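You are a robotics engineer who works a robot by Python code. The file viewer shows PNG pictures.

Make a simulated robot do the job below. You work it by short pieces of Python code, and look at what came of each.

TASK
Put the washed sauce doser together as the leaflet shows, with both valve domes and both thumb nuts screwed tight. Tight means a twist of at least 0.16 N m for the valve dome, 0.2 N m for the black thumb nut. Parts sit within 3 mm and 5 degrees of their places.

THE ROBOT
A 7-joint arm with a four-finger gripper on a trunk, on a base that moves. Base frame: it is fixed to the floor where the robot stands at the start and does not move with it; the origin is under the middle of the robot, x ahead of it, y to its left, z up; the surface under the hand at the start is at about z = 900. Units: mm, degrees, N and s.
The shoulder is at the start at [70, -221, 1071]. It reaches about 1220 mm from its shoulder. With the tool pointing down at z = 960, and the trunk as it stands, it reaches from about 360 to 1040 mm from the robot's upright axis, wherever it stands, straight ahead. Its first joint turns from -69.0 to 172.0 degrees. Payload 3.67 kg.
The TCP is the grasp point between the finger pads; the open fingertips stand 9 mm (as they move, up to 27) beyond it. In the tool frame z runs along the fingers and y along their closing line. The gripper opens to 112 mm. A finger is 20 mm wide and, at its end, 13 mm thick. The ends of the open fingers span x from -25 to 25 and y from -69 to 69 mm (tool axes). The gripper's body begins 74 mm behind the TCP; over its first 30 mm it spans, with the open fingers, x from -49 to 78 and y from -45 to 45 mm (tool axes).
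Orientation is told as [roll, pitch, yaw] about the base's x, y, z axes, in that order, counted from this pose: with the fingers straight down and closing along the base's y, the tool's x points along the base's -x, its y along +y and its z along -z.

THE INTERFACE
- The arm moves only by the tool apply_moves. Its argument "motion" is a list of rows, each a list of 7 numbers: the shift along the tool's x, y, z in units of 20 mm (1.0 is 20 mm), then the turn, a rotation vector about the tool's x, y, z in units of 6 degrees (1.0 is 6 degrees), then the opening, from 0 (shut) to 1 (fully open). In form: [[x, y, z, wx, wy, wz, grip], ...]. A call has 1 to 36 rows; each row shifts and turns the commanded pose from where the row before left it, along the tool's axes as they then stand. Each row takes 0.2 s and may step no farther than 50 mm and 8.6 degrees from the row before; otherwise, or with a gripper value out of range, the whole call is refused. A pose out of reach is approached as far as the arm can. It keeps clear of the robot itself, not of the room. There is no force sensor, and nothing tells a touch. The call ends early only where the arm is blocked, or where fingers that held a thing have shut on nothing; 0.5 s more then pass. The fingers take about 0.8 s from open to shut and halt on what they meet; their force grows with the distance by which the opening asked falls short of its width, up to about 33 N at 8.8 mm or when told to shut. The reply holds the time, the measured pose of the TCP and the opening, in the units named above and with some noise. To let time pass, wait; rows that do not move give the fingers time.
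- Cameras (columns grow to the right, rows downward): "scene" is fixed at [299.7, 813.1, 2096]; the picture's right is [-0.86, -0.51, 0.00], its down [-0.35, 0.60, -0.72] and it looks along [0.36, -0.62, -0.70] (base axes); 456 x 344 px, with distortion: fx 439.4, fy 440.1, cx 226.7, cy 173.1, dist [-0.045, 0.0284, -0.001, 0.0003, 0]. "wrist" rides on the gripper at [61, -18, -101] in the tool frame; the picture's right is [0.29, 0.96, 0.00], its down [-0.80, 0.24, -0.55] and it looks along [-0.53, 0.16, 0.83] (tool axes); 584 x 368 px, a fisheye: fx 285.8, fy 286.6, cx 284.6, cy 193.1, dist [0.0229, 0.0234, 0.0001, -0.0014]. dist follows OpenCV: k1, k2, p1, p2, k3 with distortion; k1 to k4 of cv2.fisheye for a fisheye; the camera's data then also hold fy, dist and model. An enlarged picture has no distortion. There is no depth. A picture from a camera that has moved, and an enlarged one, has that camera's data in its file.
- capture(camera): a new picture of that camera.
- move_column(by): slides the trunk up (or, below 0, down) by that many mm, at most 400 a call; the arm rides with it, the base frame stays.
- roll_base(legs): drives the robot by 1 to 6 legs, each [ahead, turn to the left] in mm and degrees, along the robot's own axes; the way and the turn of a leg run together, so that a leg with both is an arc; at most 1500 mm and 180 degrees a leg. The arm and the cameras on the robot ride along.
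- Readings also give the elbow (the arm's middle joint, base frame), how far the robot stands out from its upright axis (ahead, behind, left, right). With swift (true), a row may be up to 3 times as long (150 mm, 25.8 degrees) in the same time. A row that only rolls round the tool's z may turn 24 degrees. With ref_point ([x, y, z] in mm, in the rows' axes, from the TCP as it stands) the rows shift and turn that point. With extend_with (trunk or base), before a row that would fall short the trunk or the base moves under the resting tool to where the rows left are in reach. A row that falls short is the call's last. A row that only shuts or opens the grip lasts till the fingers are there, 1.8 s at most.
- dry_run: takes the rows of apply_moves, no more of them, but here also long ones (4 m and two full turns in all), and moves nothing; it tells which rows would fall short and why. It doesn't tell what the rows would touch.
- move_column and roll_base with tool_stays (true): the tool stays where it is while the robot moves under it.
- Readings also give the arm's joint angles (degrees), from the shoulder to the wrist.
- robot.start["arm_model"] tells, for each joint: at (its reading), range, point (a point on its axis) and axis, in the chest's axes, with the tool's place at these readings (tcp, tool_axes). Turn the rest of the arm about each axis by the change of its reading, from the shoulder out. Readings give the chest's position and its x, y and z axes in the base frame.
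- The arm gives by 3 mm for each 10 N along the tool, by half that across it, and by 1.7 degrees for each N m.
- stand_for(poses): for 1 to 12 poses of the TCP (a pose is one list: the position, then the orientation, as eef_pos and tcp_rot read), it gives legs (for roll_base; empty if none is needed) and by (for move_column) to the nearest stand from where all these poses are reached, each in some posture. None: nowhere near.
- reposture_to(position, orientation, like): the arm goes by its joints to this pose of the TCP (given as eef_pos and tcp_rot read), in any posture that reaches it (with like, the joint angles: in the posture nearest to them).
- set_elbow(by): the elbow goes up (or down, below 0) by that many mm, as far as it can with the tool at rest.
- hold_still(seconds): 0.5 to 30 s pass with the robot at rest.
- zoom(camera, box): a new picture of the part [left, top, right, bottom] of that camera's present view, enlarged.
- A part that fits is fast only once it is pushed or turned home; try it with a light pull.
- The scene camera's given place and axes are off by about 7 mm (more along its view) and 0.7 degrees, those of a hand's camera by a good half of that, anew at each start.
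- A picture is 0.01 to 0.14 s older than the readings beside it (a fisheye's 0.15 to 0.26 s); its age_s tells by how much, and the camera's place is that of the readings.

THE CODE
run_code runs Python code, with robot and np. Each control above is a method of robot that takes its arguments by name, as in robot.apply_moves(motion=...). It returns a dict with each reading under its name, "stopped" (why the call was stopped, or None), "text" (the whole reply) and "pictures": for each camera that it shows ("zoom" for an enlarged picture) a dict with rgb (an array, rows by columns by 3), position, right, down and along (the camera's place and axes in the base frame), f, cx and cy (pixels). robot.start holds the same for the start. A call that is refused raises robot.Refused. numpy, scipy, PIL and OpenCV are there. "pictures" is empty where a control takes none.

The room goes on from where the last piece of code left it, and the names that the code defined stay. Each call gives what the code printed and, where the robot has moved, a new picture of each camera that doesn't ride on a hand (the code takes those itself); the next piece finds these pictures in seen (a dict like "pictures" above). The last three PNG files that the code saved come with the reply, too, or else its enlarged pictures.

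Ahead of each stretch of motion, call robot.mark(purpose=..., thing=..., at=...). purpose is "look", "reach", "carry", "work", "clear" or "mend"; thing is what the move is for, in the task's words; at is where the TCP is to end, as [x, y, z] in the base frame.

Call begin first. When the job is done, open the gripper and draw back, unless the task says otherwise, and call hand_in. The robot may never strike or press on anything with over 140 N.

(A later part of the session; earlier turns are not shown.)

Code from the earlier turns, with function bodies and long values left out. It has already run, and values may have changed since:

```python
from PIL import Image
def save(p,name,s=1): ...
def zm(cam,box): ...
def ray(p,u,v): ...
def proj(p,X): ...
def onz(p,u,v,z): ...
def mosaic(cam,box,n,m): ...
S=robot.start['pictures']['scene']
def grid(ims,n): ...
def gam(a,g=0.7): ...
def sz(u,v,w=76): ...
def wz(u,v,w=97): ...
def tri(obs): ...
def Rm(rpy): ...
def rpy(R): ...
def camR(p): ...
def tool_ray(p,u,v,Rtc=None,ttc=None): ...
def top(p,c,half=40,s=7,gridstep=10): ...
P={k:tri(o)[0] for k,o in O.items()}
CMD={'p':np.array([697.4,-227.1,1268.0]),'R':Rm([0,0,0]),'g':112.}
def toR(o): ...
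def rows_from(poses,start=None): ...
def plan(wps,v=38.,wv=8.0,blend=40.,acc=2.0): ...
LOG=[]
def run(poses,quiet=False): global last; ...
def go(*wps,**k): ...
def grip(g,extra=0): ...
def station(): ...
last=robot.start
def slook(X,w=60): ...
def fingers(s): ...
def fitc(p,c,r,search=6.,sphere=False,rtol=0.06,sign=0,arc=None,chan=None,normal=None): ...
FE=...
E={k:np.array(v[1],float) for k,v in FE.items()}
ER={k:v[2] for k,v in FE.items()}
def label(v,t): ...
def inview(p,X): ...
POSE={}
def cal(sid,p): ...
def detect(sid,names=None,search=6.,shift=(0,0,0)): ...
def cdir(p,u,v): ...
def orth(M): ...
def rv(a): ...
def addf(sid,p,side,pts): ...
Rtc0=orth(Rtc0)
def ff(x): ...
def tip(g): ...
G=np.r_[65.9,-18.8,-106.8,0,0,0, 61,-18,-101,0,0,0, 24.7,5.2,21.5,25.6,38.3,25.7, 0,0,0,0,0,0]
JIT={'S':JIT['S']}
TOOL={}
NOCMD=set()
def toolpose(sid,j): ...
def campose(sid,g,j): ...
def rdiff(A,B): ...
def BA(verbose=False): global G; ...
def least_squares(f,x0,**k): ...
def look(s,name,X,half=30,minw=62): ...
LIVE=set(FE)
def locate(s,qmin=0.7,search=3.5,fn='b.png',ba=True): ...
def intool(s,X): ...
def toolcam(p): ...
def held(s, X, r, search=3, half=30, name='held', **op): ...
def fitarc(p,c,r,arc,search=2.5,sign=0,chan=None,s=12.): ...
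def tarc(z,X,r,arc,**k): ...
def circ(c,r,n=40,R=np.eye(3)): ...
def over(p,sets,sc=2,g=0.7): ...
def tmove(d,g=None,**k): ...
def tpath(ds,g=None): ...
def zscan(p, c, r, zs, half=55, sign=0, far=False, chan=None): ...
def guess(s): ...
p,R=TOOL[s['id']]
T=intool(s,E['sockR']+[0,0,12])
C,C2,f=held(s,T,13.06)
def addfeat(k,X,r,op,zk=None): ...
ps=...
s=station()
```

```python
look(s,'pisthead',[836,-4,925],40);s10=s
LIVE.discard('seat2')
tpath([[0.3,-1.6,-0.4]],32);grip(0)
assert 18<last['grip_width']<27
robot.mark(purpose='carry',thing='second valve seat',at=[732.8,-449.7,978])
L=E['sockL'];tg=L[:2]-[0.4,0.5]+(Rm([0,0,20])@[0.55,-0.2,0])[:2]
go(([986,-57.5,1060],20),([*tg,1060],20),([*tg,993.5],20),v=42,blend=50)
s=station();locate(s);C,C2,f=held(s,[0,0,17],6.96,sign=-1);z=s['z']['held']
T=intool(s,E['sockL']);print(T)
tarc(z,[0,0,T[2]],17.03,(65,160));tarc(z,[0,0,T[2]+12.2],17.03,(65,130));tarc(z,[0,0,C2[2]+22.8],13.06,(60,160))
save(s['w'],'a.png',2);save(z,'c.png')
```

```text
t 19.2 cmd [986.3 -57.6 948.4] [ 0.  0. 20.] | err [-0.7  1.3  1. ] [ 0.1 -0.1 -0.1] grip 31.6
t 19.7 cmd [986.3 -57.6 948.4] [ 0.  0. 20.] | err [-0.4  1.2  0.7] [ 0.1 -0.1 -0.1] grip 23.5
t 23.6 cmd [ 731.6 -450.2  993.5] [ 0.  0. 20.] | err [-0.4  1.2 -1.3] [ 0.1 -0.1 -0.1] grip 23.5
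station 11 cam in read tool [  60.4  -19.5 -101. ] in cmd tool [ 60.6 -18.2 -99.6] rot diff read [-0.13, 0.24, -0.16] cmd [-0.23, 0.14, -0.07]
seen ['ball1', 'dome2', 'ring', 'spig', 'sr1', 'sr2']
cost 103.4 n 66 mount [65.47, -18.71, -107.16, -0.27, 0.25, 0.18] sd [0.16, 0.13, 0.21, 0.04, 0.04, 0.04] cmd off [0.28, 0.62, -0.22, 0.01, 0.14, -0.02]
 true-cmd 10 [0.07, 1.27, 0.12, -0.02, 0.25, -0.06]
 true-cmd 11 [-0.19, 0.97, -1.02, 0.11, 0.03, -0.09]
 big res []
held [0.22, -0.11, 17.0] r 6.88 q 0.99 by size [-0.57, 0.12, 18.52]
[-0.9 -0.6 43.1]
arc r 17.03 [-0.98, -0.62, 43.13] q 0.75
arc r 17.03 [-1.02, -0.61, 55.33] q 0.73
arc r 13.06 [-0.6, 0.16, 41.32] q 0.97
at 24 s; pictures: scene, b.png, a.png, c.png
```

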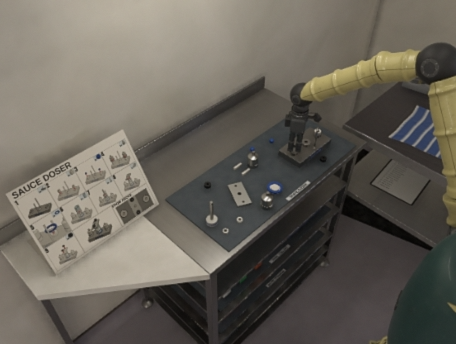

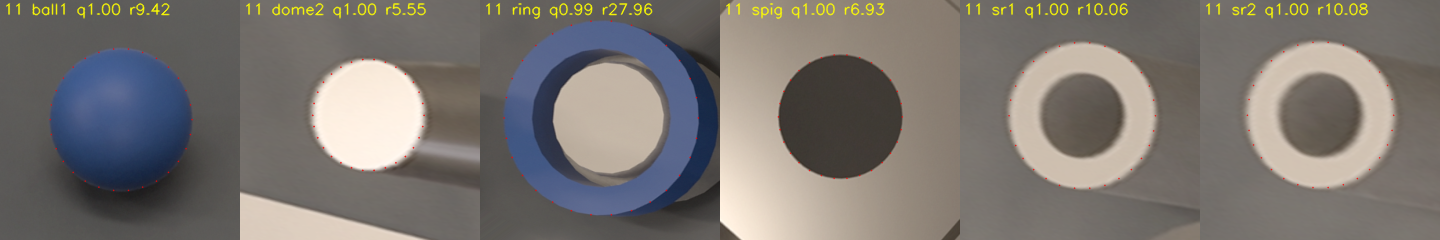

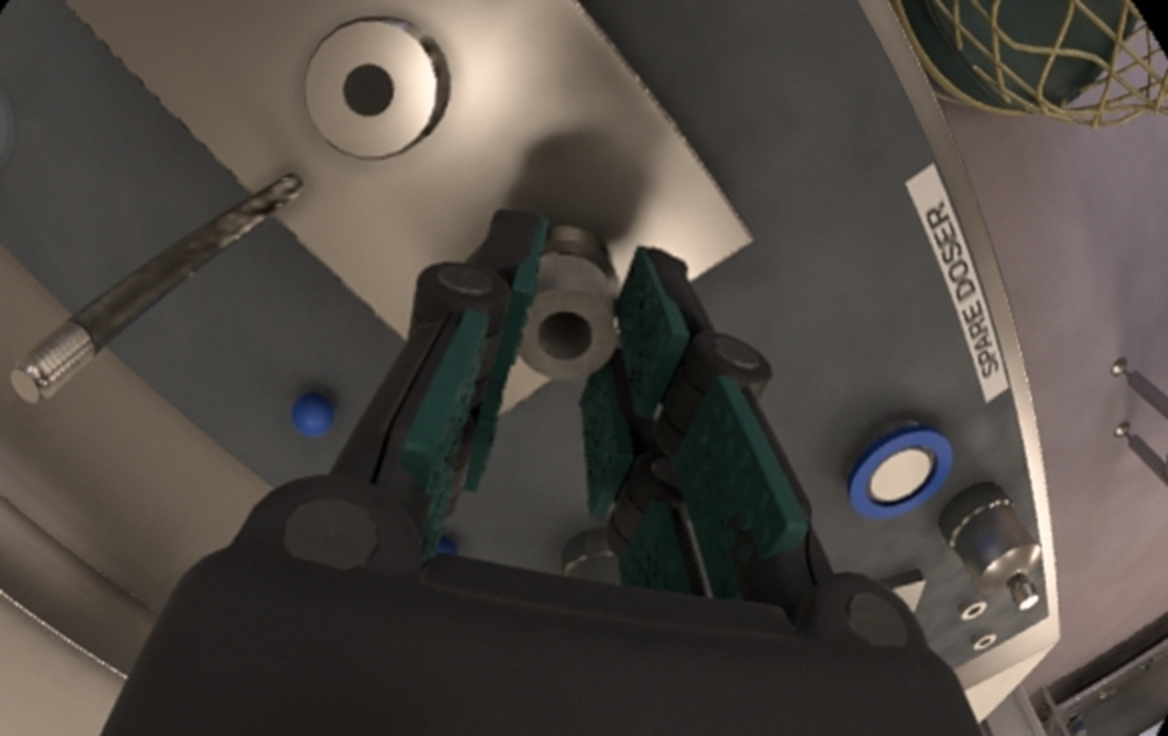

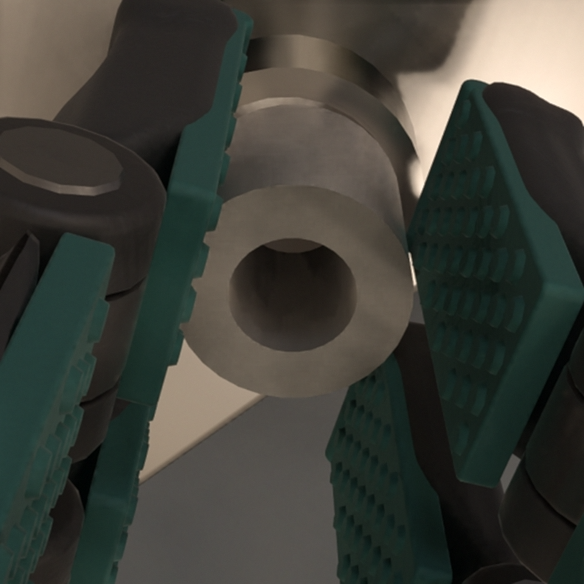

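```python
s11=s
z=zm('wrist',[0,160,62,222]);s['z']['rodF']=z;save(z,'c.png')
tpath([[-0.4,-0.6,1.2],[-0.4,-0.6,3.5],[-0.4,-0.6,6.5],[-0.4,-0.6,9.5],[-0.4,-0.6,12.5],[-0.4,-0.6,15]])
LIVE.discard('holeL')
s=station();NOCMD.add(s['id']);locate(s,fn=None);C,C2,f=held(s,[0,0,18.5],6.96,sign=-1);z=s['z']['held']
p,R=TOOL[s['id']];print('seat top',p+R@C,p+R@C2,E['sockL'])
save(z,'a.png')
```

```text
t 25.1 cmd [ 732.2 -450.6  978.5] [ 0.  0. 20.] | err [1.2 0.7 0.4] [ 0.1 -0.1 -0.1] grip 23.5
station 12 cam in read tool [  62.3  -18.2 -101.9] in cmd tool [  61.1  -17.9 -102.2] rot diff read [-0.16, 0.3, -0.13] cmd [-0.26, 0.2, -0.03]
seen ['ball1', 'dome2', 'ring', 'spig', 'sr1', 'sr2']
cost 113.1 n 72 mount [65.47, -18.75, -107.16, -0.28, 0.25, 0.17] sd [0.15, 0.13, 0.21, 0.04, 0.04, 0.04] cmd off [0.39, 0.64, -0.34, 0.01, 0.13, -0.02]
 true-cmd 11 [-0.06, 1.03, -1.22, 0.1, 0.03, -0.09]
 true-cmd 12 [0.05, 0.42, 1.88, 0.18, -0.01, -0.07]
 big res []
held [-0.55, 0.08, 18.5] r 6.95 q 0.96 by size [-0.65, 0.1, 18.69]
seat top [ 732.7 -449.9  961.9] [ 732.8 -449.8  961.7] [ 732.6 -449.4  949.2]
at 25 s; pictures: scene, c.png, a.png
```

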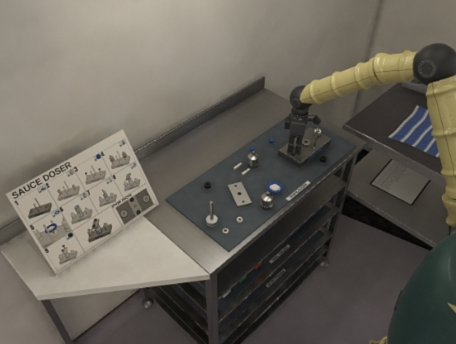

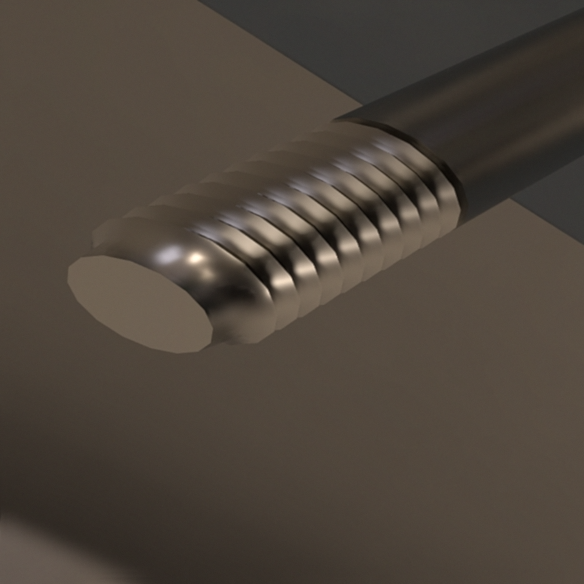

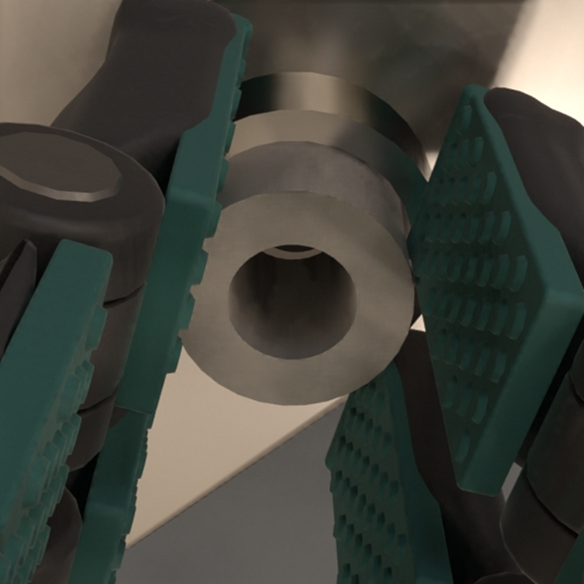

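```python
robot.mark(purpose='clear',thing='second valve seat',at=[732,-450,1020])
grip(36)
addfeat('seatL',E['sockL']+[0,0,12],13.06,{},'sockL')
B=E['ball1']
robot.mark(purpose='reach',thing='first blue ball',at=[B[0],B[1],939])
go(([732.2,-450.6,1025],20,36),([B[0]-.3,B[1]-.6,1025],50,36),([B[0]-.3,B[1]-.6,939.3],50,36),v=32,blend=35)
s=station();locate(s);print(intool(s,E['ball1']))
save(s['w'],'a.png',2)
```

```text
t 25.7 cmd [ 732.2 -450.6  978.5] [ 0.  0. 20.] | err [ 0.  -0.3  0.7] [ 0.2 -0.1 -0.1] grip 36.4
t 28.1 cmd [ 850.2 -496.3  939.3] [ 0.  0. 50.] | err [-1.   1.3 -0.8] [-0.1  0.1 -0.1] grip 36.4
station 13 cam in read tool [  63.   -18.8 -102.9] in cmd tool [  62.4  -16.9 -102.2] rot diff read [-0.1, 0.09, -0.11] cmd [-0.0, 0.19, -0.01]
seen ['ball1', 'dome2', 'ring', 'seatL']
cost 123.7 n 76 mount [65.47, -18.78, -107.17, -0.3, 0.26, 0.18] sd [0.15, 0.13, 0.2, 0.04, 0.04, 0.04] cmd off [0.27, 0.66, -0.32, -0.0, 0.12, -0.03]
 true-cmd 12 [0.03, 0.47, 1.77, 0.18, -0.02, -0.06]
 true-cmd 13 [-0.6, 0.29, 0.2, -0.08, 0.05, -0.14]
 big res []
[-0.9 -0.4 23.9]
at 28 s; pictures: scene, b.png, a.png
```

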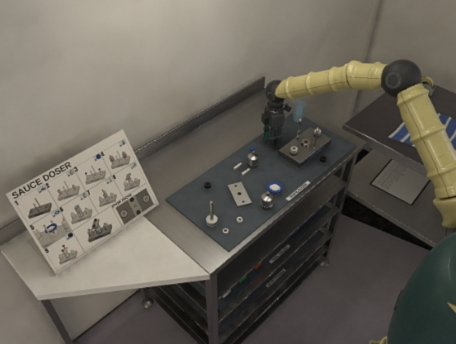

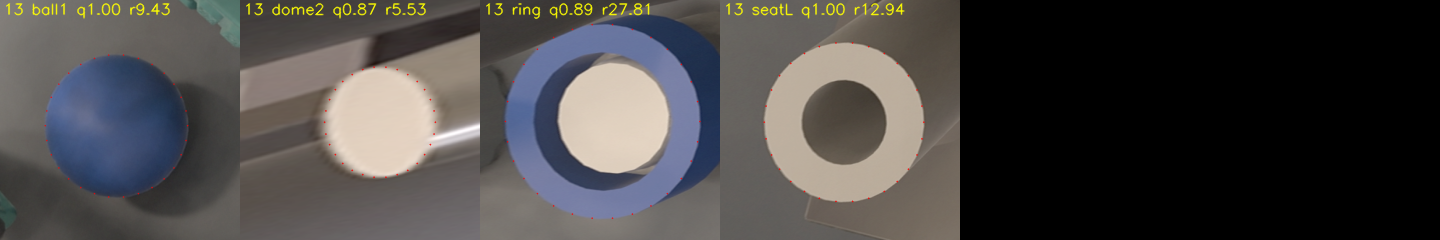

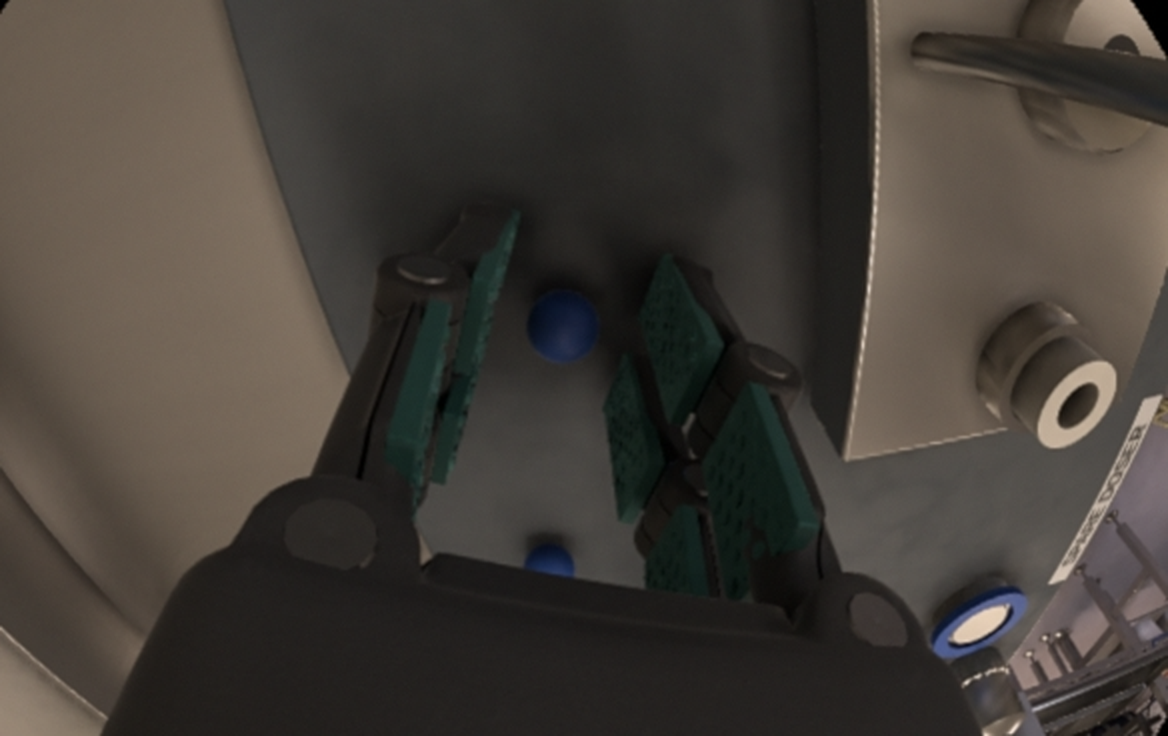

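```python
print(E['seatL'],E['seatR'],E['sockL'],E['sockR'])
LIVE.discard('ball1')
tpath([[-0.3,-0.3,0.8]],24);grip(10)
s=station();guess(s)
C,C2,f=held(s,[0,0,23.5],9.44,sphere=True,chan=1,sign=1)
save(s['z']['held'],'a.png')
```

```text
[ 732.1 -449.5  960.8] [ 693.8 -600.6  961. ] [ 732.5 -449.3  949.2] [ 693.9 -600.5  949.2]
t 28.8 cmd [ 850.6 -496.3  938.5] [ 0.  0. 50.] | err [ 1.1  0.6 -0.4] [ 0.   0.  -0.1] grip 23.7
t 29.4 cmd [ 850.6 -496.3  938.5] [ 0.  0. 50.] | err [ 1.4  0.1 -0.2] [ 0.   0.  -0.1] grip 15.5
station 14 cam in read tool [  62.7  -16.4 -101.5] in cmd tool [  61.7  -17.3 -101.3] rot diff read [-0.2, 0.1, -0.07] cmd [-0.2, 0.1, 0.03]
held [-0.24, -0.08, 23.39] r 9.51 q 0.7 by size [0.26, -0.22, 22.39]
at 29 s; pictures: scene, a.png
```

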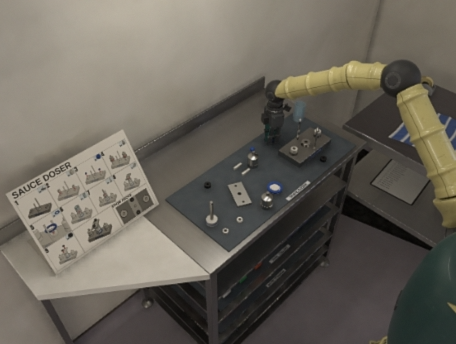

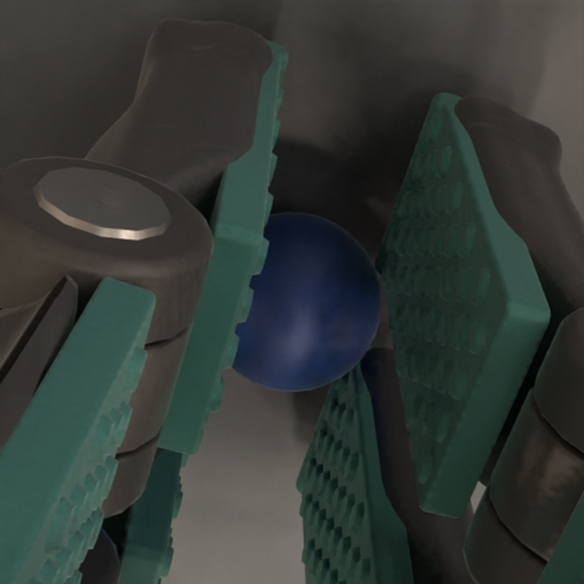

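```python
Q=E['seatR'];tg=Q[:2]-[0.2,0.6]
robot.mark(purpose='carry',thing='first blue ball',at=[Q[0],Q[1],991])
go(([850.6,-496.3,1030],50),([800,-615,1030],60),([*tg,1030],70),([*tg,995],70),v=32,blend=35)
LIVE.discard('seatR')
s=station();locate(s,fn=None);T=intool(s,E['seatR']);print(T)
C,C2,f=held(s,[0,0,23.5],9.44,sphere=True,chan=1,sign=1)
tarc(s['z']['held'],T,13.06,(65,150))
save(s['z']['held'],'a.png')
```

```text
t 32.5 cmd [ 693.6 -601.2  995. ] [ 0.  0. 70.] | err [-1.5 -0.1  0.7] [ 0.  -0.1 -0.2] grip 15.5
station 15 cam in read tool [  61.3  -18.6 -101. ] in cmd tool [  62.1  -17.  -101.6] rot diff read [-0.16, 0.24, -0.05] cmd [-0.16, 0.14, 0.15]
seen ['spig']
cost 132.7 n 77 mount [65.45, -18.77, -107.18, -0.3, 0.26, 0.18] sd [0.15, 0.12, 0.2, 0.04, 0.04, 0.04] cmd off [0.12, 0.6, -0.25, 0.0, 0.11, -0.04]
 true-cmd 13 [-0.69, 0.32, 0.29, -0.08, 0.05, -0.14]
 true-cmd 15 [-0.8, -0.34, -0.39, 0.01, 0.04, -0.21]
 big res []
[-1.2 -0.6 33.6]
held [-0.3, -0.0, 23.35] r 9.41 q 0.67 by size [-0.49, 0.05, 23.73]
arc r 13.06 [-1.11, -0.45, 33.61] q 0.73
at 32 s; pictures: scene, a.png
```

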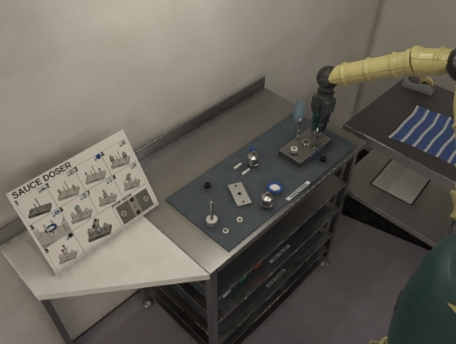

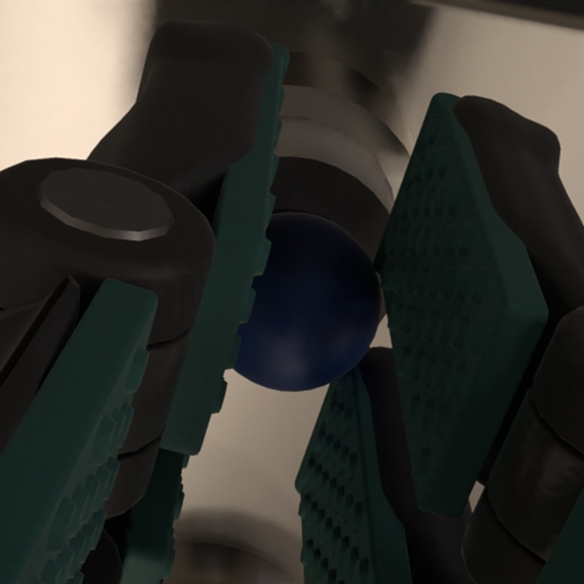

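```python
tpath([[-0.6,-0.4,2.2],[-0.6,-0.4,4.4]])
robot.mark(purpose='clear',thing='first blue ball',at=[694,-601,1090])
grip(32)
B=E['ball2']
robot.mark(purpose='reach',thing='second blue ball',at=[B[0],B[1],939])
go(([*CMD['p'][:2],1095],70,32),([790,-510,1095],45,34),([B[0],B[1]-.6,1040],20,34),([B[0],B[1]-.6,938.6],20,34),v=40,blend=40)
s=station();locate(s);print(intool(s,E['ball2']))
save(s['w'],'a.png',2);save(slook(E['spig'],70),'c.png',2)
```

```text
t 33.1 cmd [ 694.2 -600.8  990.6] [ 0.  0. 70.] | err [0.2 0.8 0.6] [ 0.  -0.2 -0.2] grip 15.5
t 33.8 cmd [ 694.2 -600.8  990.6] [ 0.  0. 70.] | err [-0.1  0.5 -0.1] [ 0.2 -0.2  0.2] grip 31.7
t 37.1 cmd [ 894.9 -408.9  938.6] [ 0.  0. 20.] | err [0.6 1.7 1. ] [ 0.  -0.1 -0.1] grip 31.7
station 16 cam in read tool [  61.3  -18.6 -100.6] in cmd tool [  60.4  -17.  -101.5] rot diff read [-0.15, 0.1, -0.23] cmd [-0.15, -0.0, -0.13]
seen ['ball2', 'dome1', 'ph1', 'ph2', 'ph3']
cost 145.7 n 82 mount [65.53, -18.74, -107.22, -0.29, 0.25, 0.2] sd [0.15, 0.12, 0.2, 0.03, 0.04, 0.04] cmd off [0.15, 0.65, -0.16, 0.0, 0.09, -0.04]
 true-cmd 15 [-0.78, -0.41, -0.39, 0.0, 0.03, -0.21]
 true-cmd 16 [-0.26, 1.88, 0.84, 0.05, -0.08, -0.11]
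 big res []
[ 0.2 -1.4 23.7]
at 37 s; pictures: scene, b.png, a.png, c.png
```

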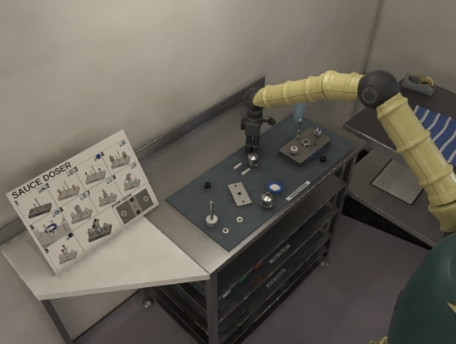

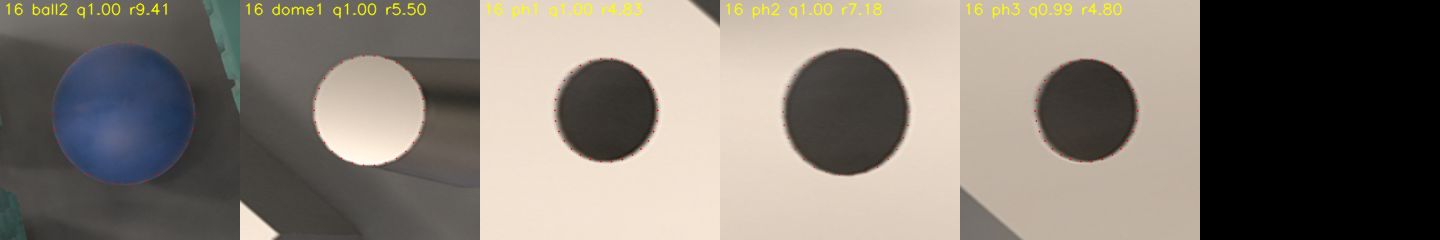

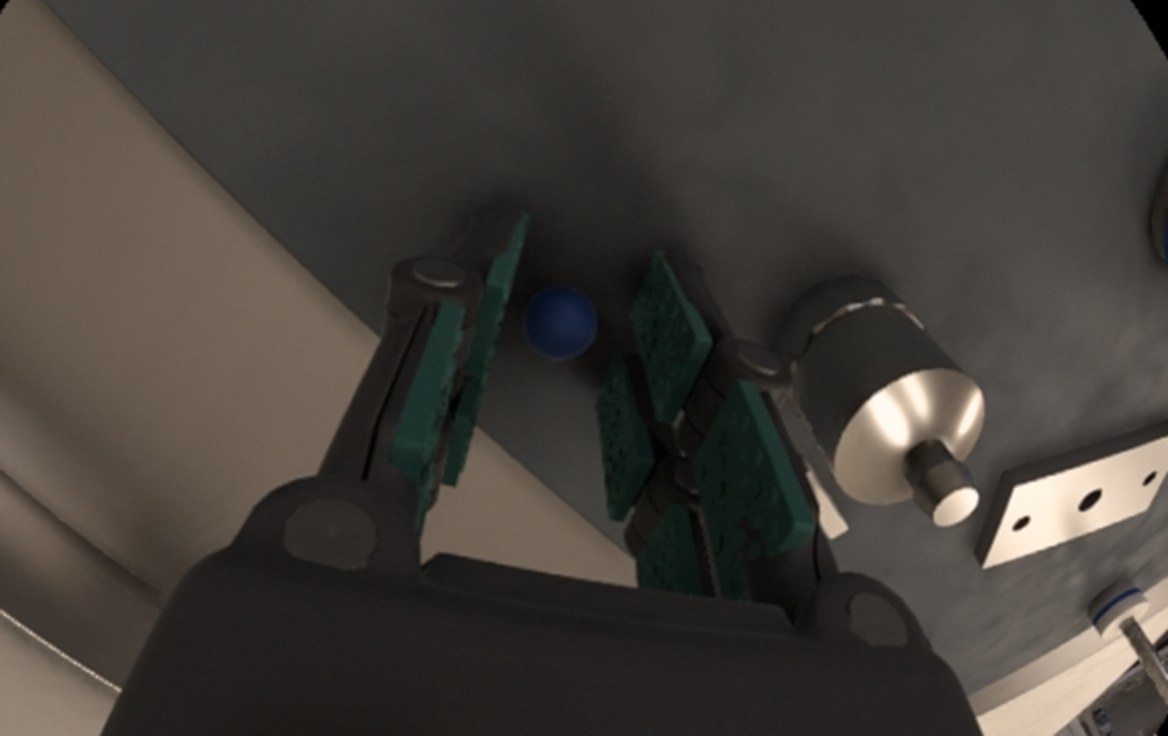

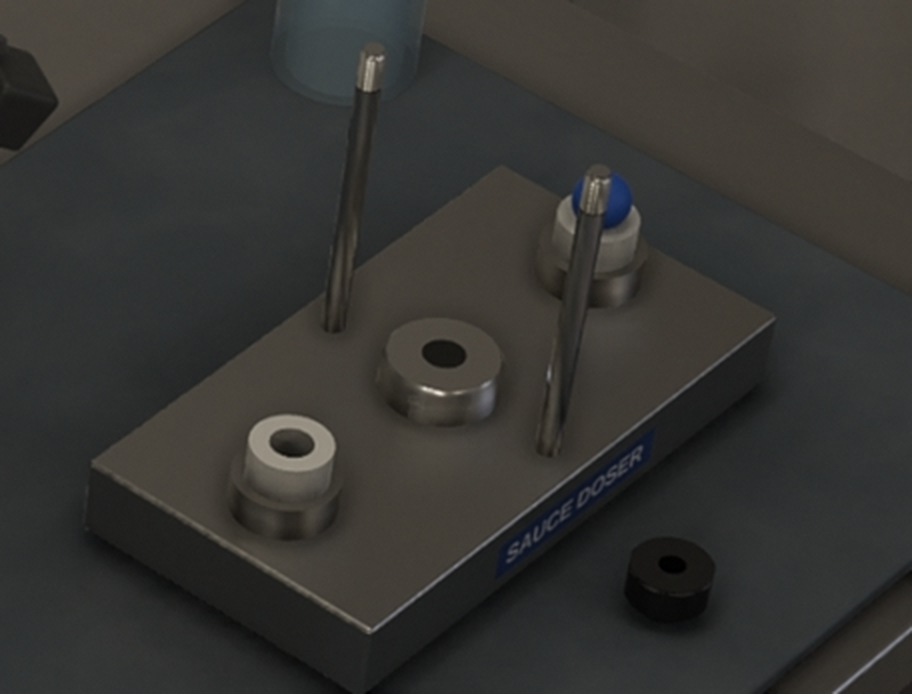

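```python
s16=s;look(s,'domebody',E['dome1']-[0,0,35],52)
LIVE.discard('ball2')
tpath([[0.4,-1.0,0.4]],24);grip(10)
assert 13<last['grip_width']<19
Q=E['seatL'];tg=Q[:2]-[-0.2,0.6]
robot.mark(purpose='carry',thing='second blue ball',at=[Q[0],Q[1],991])
go(([*CMD['p'][:2],1030],20),([*tg,1030],20),([*tg,995],20),v=32,blend=35)
LIVE.discard('seatL')
s=station();locate(s,fn=None);T=intool(s,E['seatL']);print(T)
C,C2,f=held(s,[0,0,23.5],9.44,sphere=True,chan=1,sign=1)
tarc(s['z']['held'],T,13.06,(65,150))
save(s['z']['held'],'a.png')
zd=cal(16,s16['z']['domebody']);D=E['dome1']
for zz in (950,952,954,956,958):
    f=fitc(zd,[D[0],D[1],zz],20,4);print(zz,f['C']-D,f['r'],f['q'])
print(zscan(zd,D,22,np.arange(900,935,.1)),zscan(zd,D,20,np.arange(900,965,.1)))
Image.fromarray(over(zd,[circ([D[0],D[1],906],22),circ([D[0],D[1],922],22),circ([D[0],D[1],954],20)],g=0.55)).save('b.png')
```

```text
t 37.7 cmd [ 894.9 -410.   938.2] [ 0.  0. 20.] | err [-0.5  0.6  0.8] [ 0.  -0.2 -0.1] grip 23.5
t 38.3 cmd [ 894.9 -410.   938.2] [ 0.  0. 20.] | err [-0.9  1.1  0.3] [ 0.1 -0.2 -0.1] grip 15.6
t 41.0 cmd [ 732.3 -450.2  995. ] [ 0.  0. 20.] | err [ 0.1 -1.1  1.6] [ 0.  -0.2 -0.1] grip 15.6
station 17 cam in read tool [  60.5  -17.4 -101.1] in cmd tool [  61.2  -18.4 -102.5] rot diff read [-0.14, 0.19, -0.04] cmd [-0.14, -0.01, 0.06]
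seen ['dome2', 'ring', 'spig', 'sr1', 'sr2']
cost 157.0 n 87 mount [65.54, -18.77, -107.22, -0.3, 0.25, 0.2] sd [0.14, 0.12, 0.2, 0.03, 0.04, 0.04] cmd off [0.17, 0.52, -0.06, 0.01, 0.07, -0.05]
 true-cmd 16 [-0.21, 1.84, 0.81, 0.04, -0.08, -0.1]
 true-cmd 17 [-0.02, -0.22, 1.6, 0.14, -0.12, -0.12]
 big res []
[-0.   0.7 35.7]
held [-0.72, 0.12, 23.12] r 9.52 q 0.73 by size [-0.19, -0.03, 22.09]
arc r 13.06 [-0.51, 0.13, 35.73] q 0.75
950 [  0.7   5.1 -26.3] 21.41896018255276 0.8555555555555555
952 [  0.4   2.6 -24.3] 20.97150225282336 0.8555555555555555
954 [  0.1   0.2 -22.3] 20.532617483639964 0.8555555555555555
956 [ -0.2  -2.2 -20.3] 20.085881970602554 0.8555555555555555
958 [ -0.6  -4.6 -18.3] 19.634061991844327 0.8555555555555555
[(925.0, 3.36), (923.7, 2.08), (922.7, 2.06), (926.4, 1.09)] [(953.6, 14.19), (922.0, 3.06), (920.6, 2.34), (923.5, 1.25)]
at 41 s; pictures: scene, a.png, b.png
```

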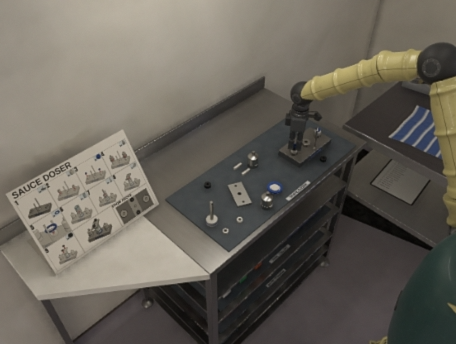

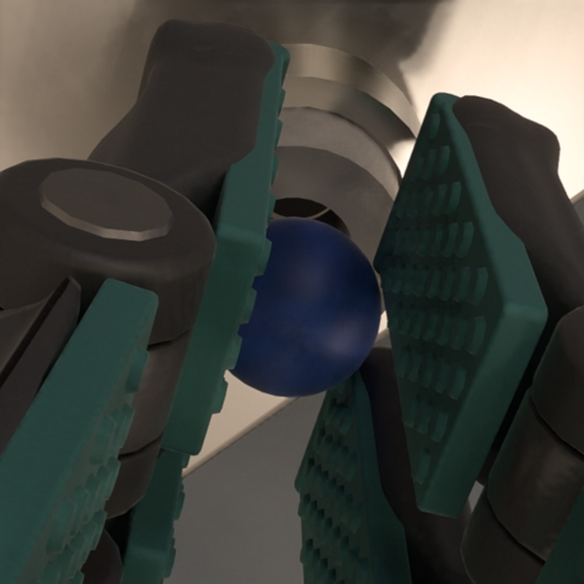

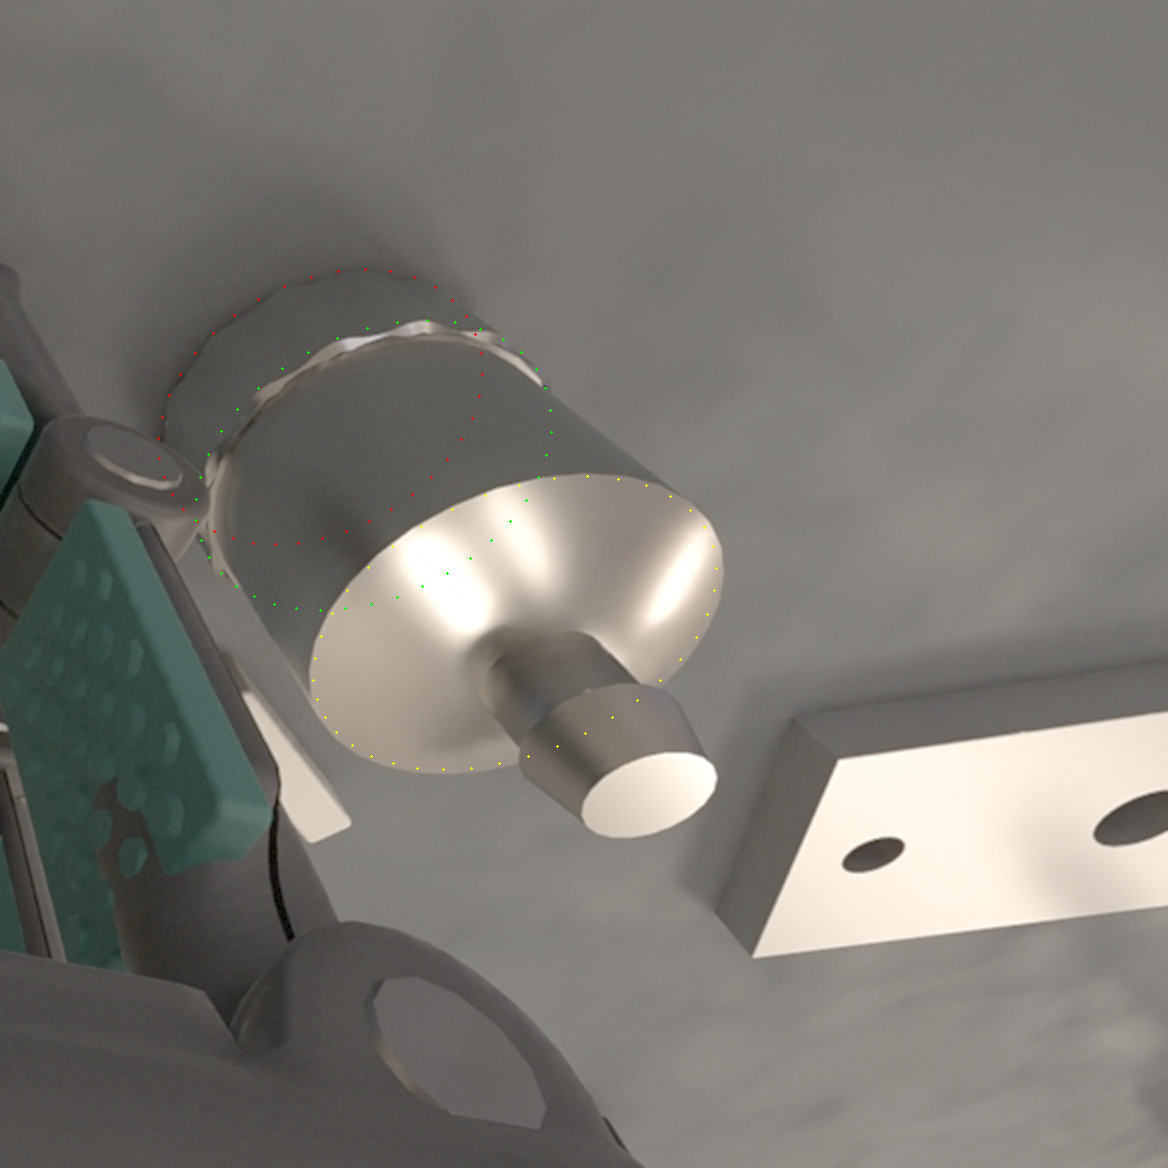

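```python
tpath([[0,0.2,3.5],[0,0.2,6.6]])
robot.mark(purpose='clear',thing='second blue ball',at=[732,-450,1040])
grip(32)
addfeat('ballL',[*E['seatL'][:2],967.5],9.44,FE['ball1'][3]);addfeat('ballR',[*E['seatR'][:2],967.5],9.44,FE['ball1'][3])
D=E['dome1']
robot.mark(purpose='reach',thing='first valve dome',at=[D[0],D[1],953])
go(([*CMD['p'][:2],1045],20,32),([D[0],D[1]-.8,1045],80,58),([D[0],D[1]-.8,953],90,58),v=32,blend=30)
s=station();locate(s);print(intool(s,E['dome1']))
save(s['w'],'a.png',2);save(slook(E['spig'],70),'c.png',2)
print(last['text'])
print([ (l[0]['p'],l[1]['joint angles']) for l in LOG if abs(l[0]['p'][1]+601)<3][-1])
```

```text
t 41.5 cmd [ 732.3 -450.   988.4] [ 0.  0. 20.] | err [1.  0.1 2. ] [ 0.1 -0.1 -0.1] grip 15.6
t 42.2 cmd [ 732.3 -450.   988.4] [ 0.  0. 20.] | err [-1.   1.8  0.8] [ 0.1 -0.1 -0.1] grip 31.9
t 45.4 cmd [ 853.7 -336.1  953. ] [ 0.  0. 90.] | err [ 0.6 -0.6  0.7] [ 0.  -0.2 -0.1] grip 56.4
station 18 cam in read tool [  61.8  -18.3 -102.1] in cmd tool [  62.8  -18.8 -102.6] rot diff read [0.02, 0.13, -0.1] cmd [0.02, -0.07, -0.0]
seen ['dome1']
cost 163.2 n 88 mount [65.55, -18.75, -107.24, -0.29, 0.25, 0.2] sd [0.14, 0.11, 0.2, 0.03, 0.03, 0.04] cmd off [0.21, 0.45, 0.02, 0.02, 0.07, -0.05]
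 true-cmd 17 [0.0, -0.2, 1.62, 0.15, -0.12, -0.12]
 true-cmd 18 [0.48, -0.8, 0.49, 0.15, -0.01, -0.1]
 big res []
[ -1.7   0.5 -22.8]
time: 45.4
eef_pos: [854.3, -336.7, 953.7]
tcp_rot: [0.0, -0.2, 89.9]
grip_width: 56.4
joint angles: [136.3, 21.4, 13.4, 82.8, -29.0, -58.5, -78.6]
elbow: [431.6, -403.0, 1398.7]
joints allow a turn about the tool's z of: [270.0, -110.0]
trunk travel left (down, up): [-519.0, 321.0]
robot x, y, heading: [-1.0, 0.0, -0.1]
stands out: [914.0, 280.0, 300.0, 486.0]
chest position: [-0.6, -0.2, 1071.0]
chest axes: [[1.0, 0.0, -0.0003], [0.0, 1.0, 0.0003], [0.0003, -0.0003, 1.0]]
(array([ 694.2, -600.8,  990.6]), [156.0, 37.1, -7.9, 92.7, -34.7, -59.2, -75.6])
at 45 s; pictures: scene, b.png, a.png, c.png
```

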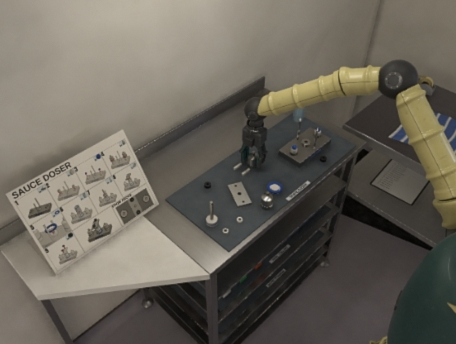

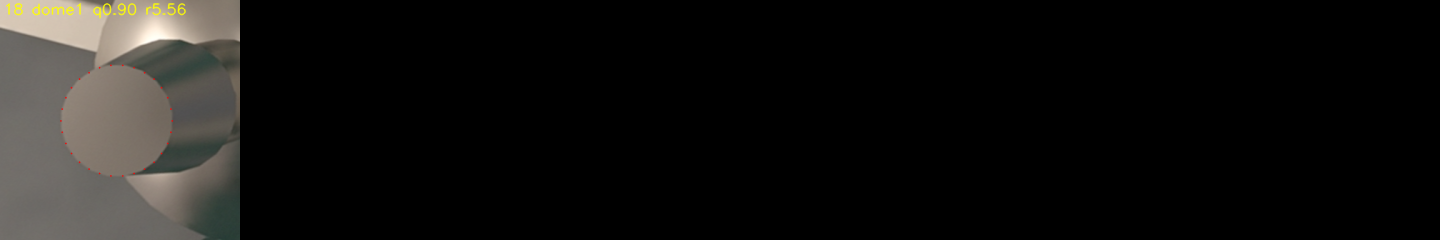

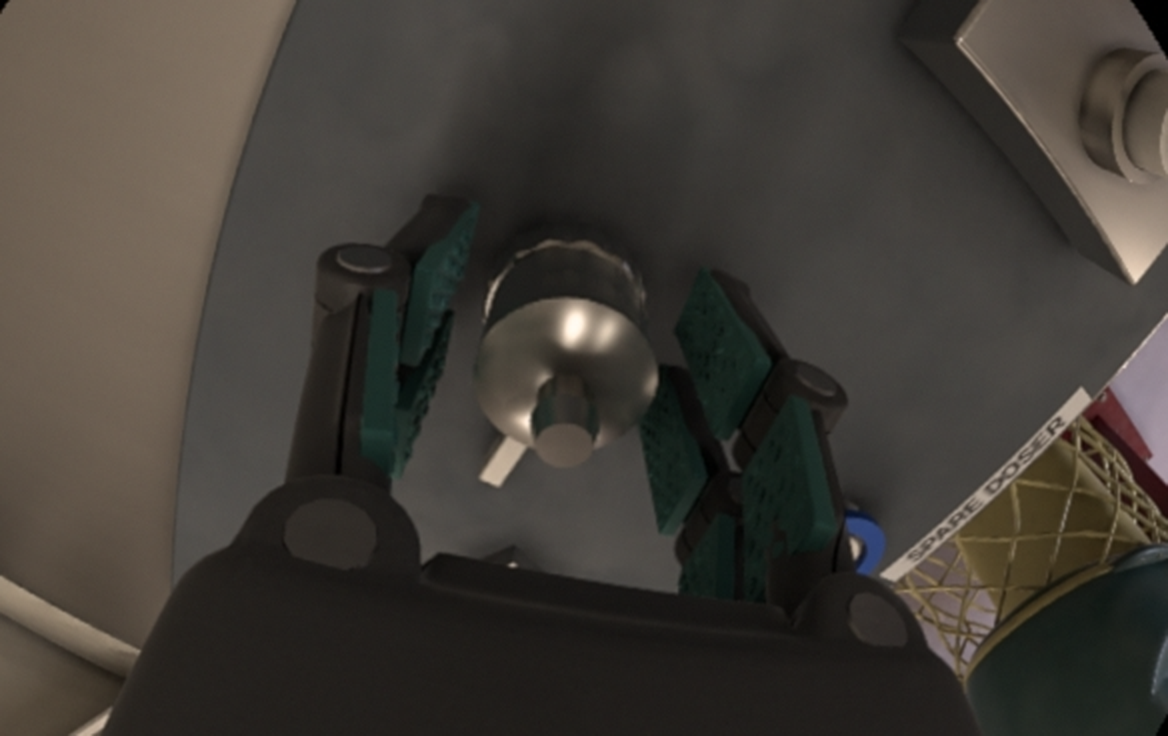

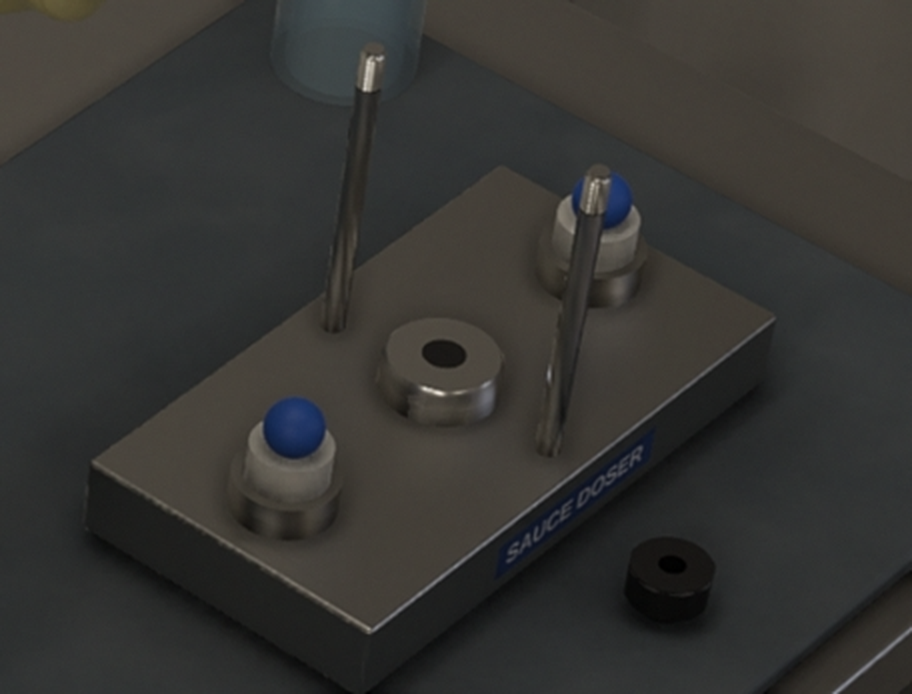

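```python
LIVE.discard('dome1')
tpath([[-1.3,0.3,0.3]],48);grip(0)
s=station();C,C2,f=held(s,[0,0,-1],20.5,half=40)
assert 36<last['grip_width']<43 and np.hypot(*C2[:2])<2
Q=E['sockR'];tg=Q[:2]+(Rm([0,0,150])@[0.55,-0.15,0])[:2]+[0.3,0]
robot.mark(purpose='carry',thing='first valve dome',at=[Q[0],Q[1],992])
go(([*CMD['p'][:2],1050],90),([835,-635,1052],135),([*tg,1052],150),([*tg,1001.5],150),v=32,blend=22)
LIVE.discard('ballR')
s=station();locate(s);T=intool(s,E['sockR']);print(T)
C,C2,f=held(s,[0,0,-1],20.5,half=45);held(s,[0,0,C2[2]-22.1],5.52,name='tip')
save(s['w'],'a.png',2);p,R=TOOL[s['id']]
Image.fromarray(grid([over(cal(s['id'],s['z']['held']),[circ(E['sockR'],17.03),circ(E['sockR']-[0,0,12.2],17.03)],sc=1.2),over(cal('S',slook(E['sockR'],36)),[circ(E['sockR'],17.03,20),circ(p+R@(C2+[0,0,48.2]),22,30)])],2)).save('c.png')
print(last['joint angles'])
```

```text
t 46.0 cmd [ 853.4 -334.8  952.7] [ 0.  0. 90.] | err [ 1.7 -0.1  0.2] [ 0.  -0.2 -0.1] grip 48.6
t 47.0 cmd [ 853.4 -334.8  952.7] [ 0.  0. 90.] | err [1.6 0.  0. ] [ 0.1 -0.3 -0.1] grip 38.8
station 19 cam in read tool [  62.1  -15.  -102.8] in cmd tool [  62.7  -16.7 -102.4] rot diff read [0.03, 0.23, 0.01] cmd [-0.07, -0.07, 0.11]
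held [0.36, 0.03, -1.0] r 20.5 q 0.66 by size [0.36, 0.03, -1.0]
t 51.5 cmd [ 694.7 -600.7 1001.5] [  0.   0. 150.] | err [-2.3 -0.2 -0.2] [-0.1  0.1  0. ] grip 38.8
station 20 cam in read tool [  62.5  -18.2 -102.2] in cmd tool [  60.4  -16.7 -102.1] rot diff read [0.0, 0.13, -0.07] cmd [0.1, 0.23, -0.07]
seen ['ballL', 'spig']
cost 174.4 n 90 mount [65.58, -18.74, -107.29, -0.3, 0.26, 0.21] sd [0.14, 0.11, 0.2, 0.03, 0.03, 0.04] cmd off [0.05, 0.35, 0.01, 0.03, 0.05, -0.05]
 true-cmd 18 [0.35, -0.84, 0.52, 0.16, -0.01, -0.1]
 true-cmd 20 [-0.39, -0.69, -0.3, 0.03, -0.12, -0.07]
 big res []
[-1.  -0.3 51.9]
held [0.39, 0.04, -1.0] r 20.48 q 0.54 by size [0.33, 0.06, -0.91]
held [0.22, -0.0, -23.01] r 5.5 q 0.87 by size [-0.0, 0.06, -22.72]
[156.8, 52.0, 7.9, 92.5, -54.4, -71.4, -142.8]
at 51 s; pictures: scene, b.png, a.png, c.png
```

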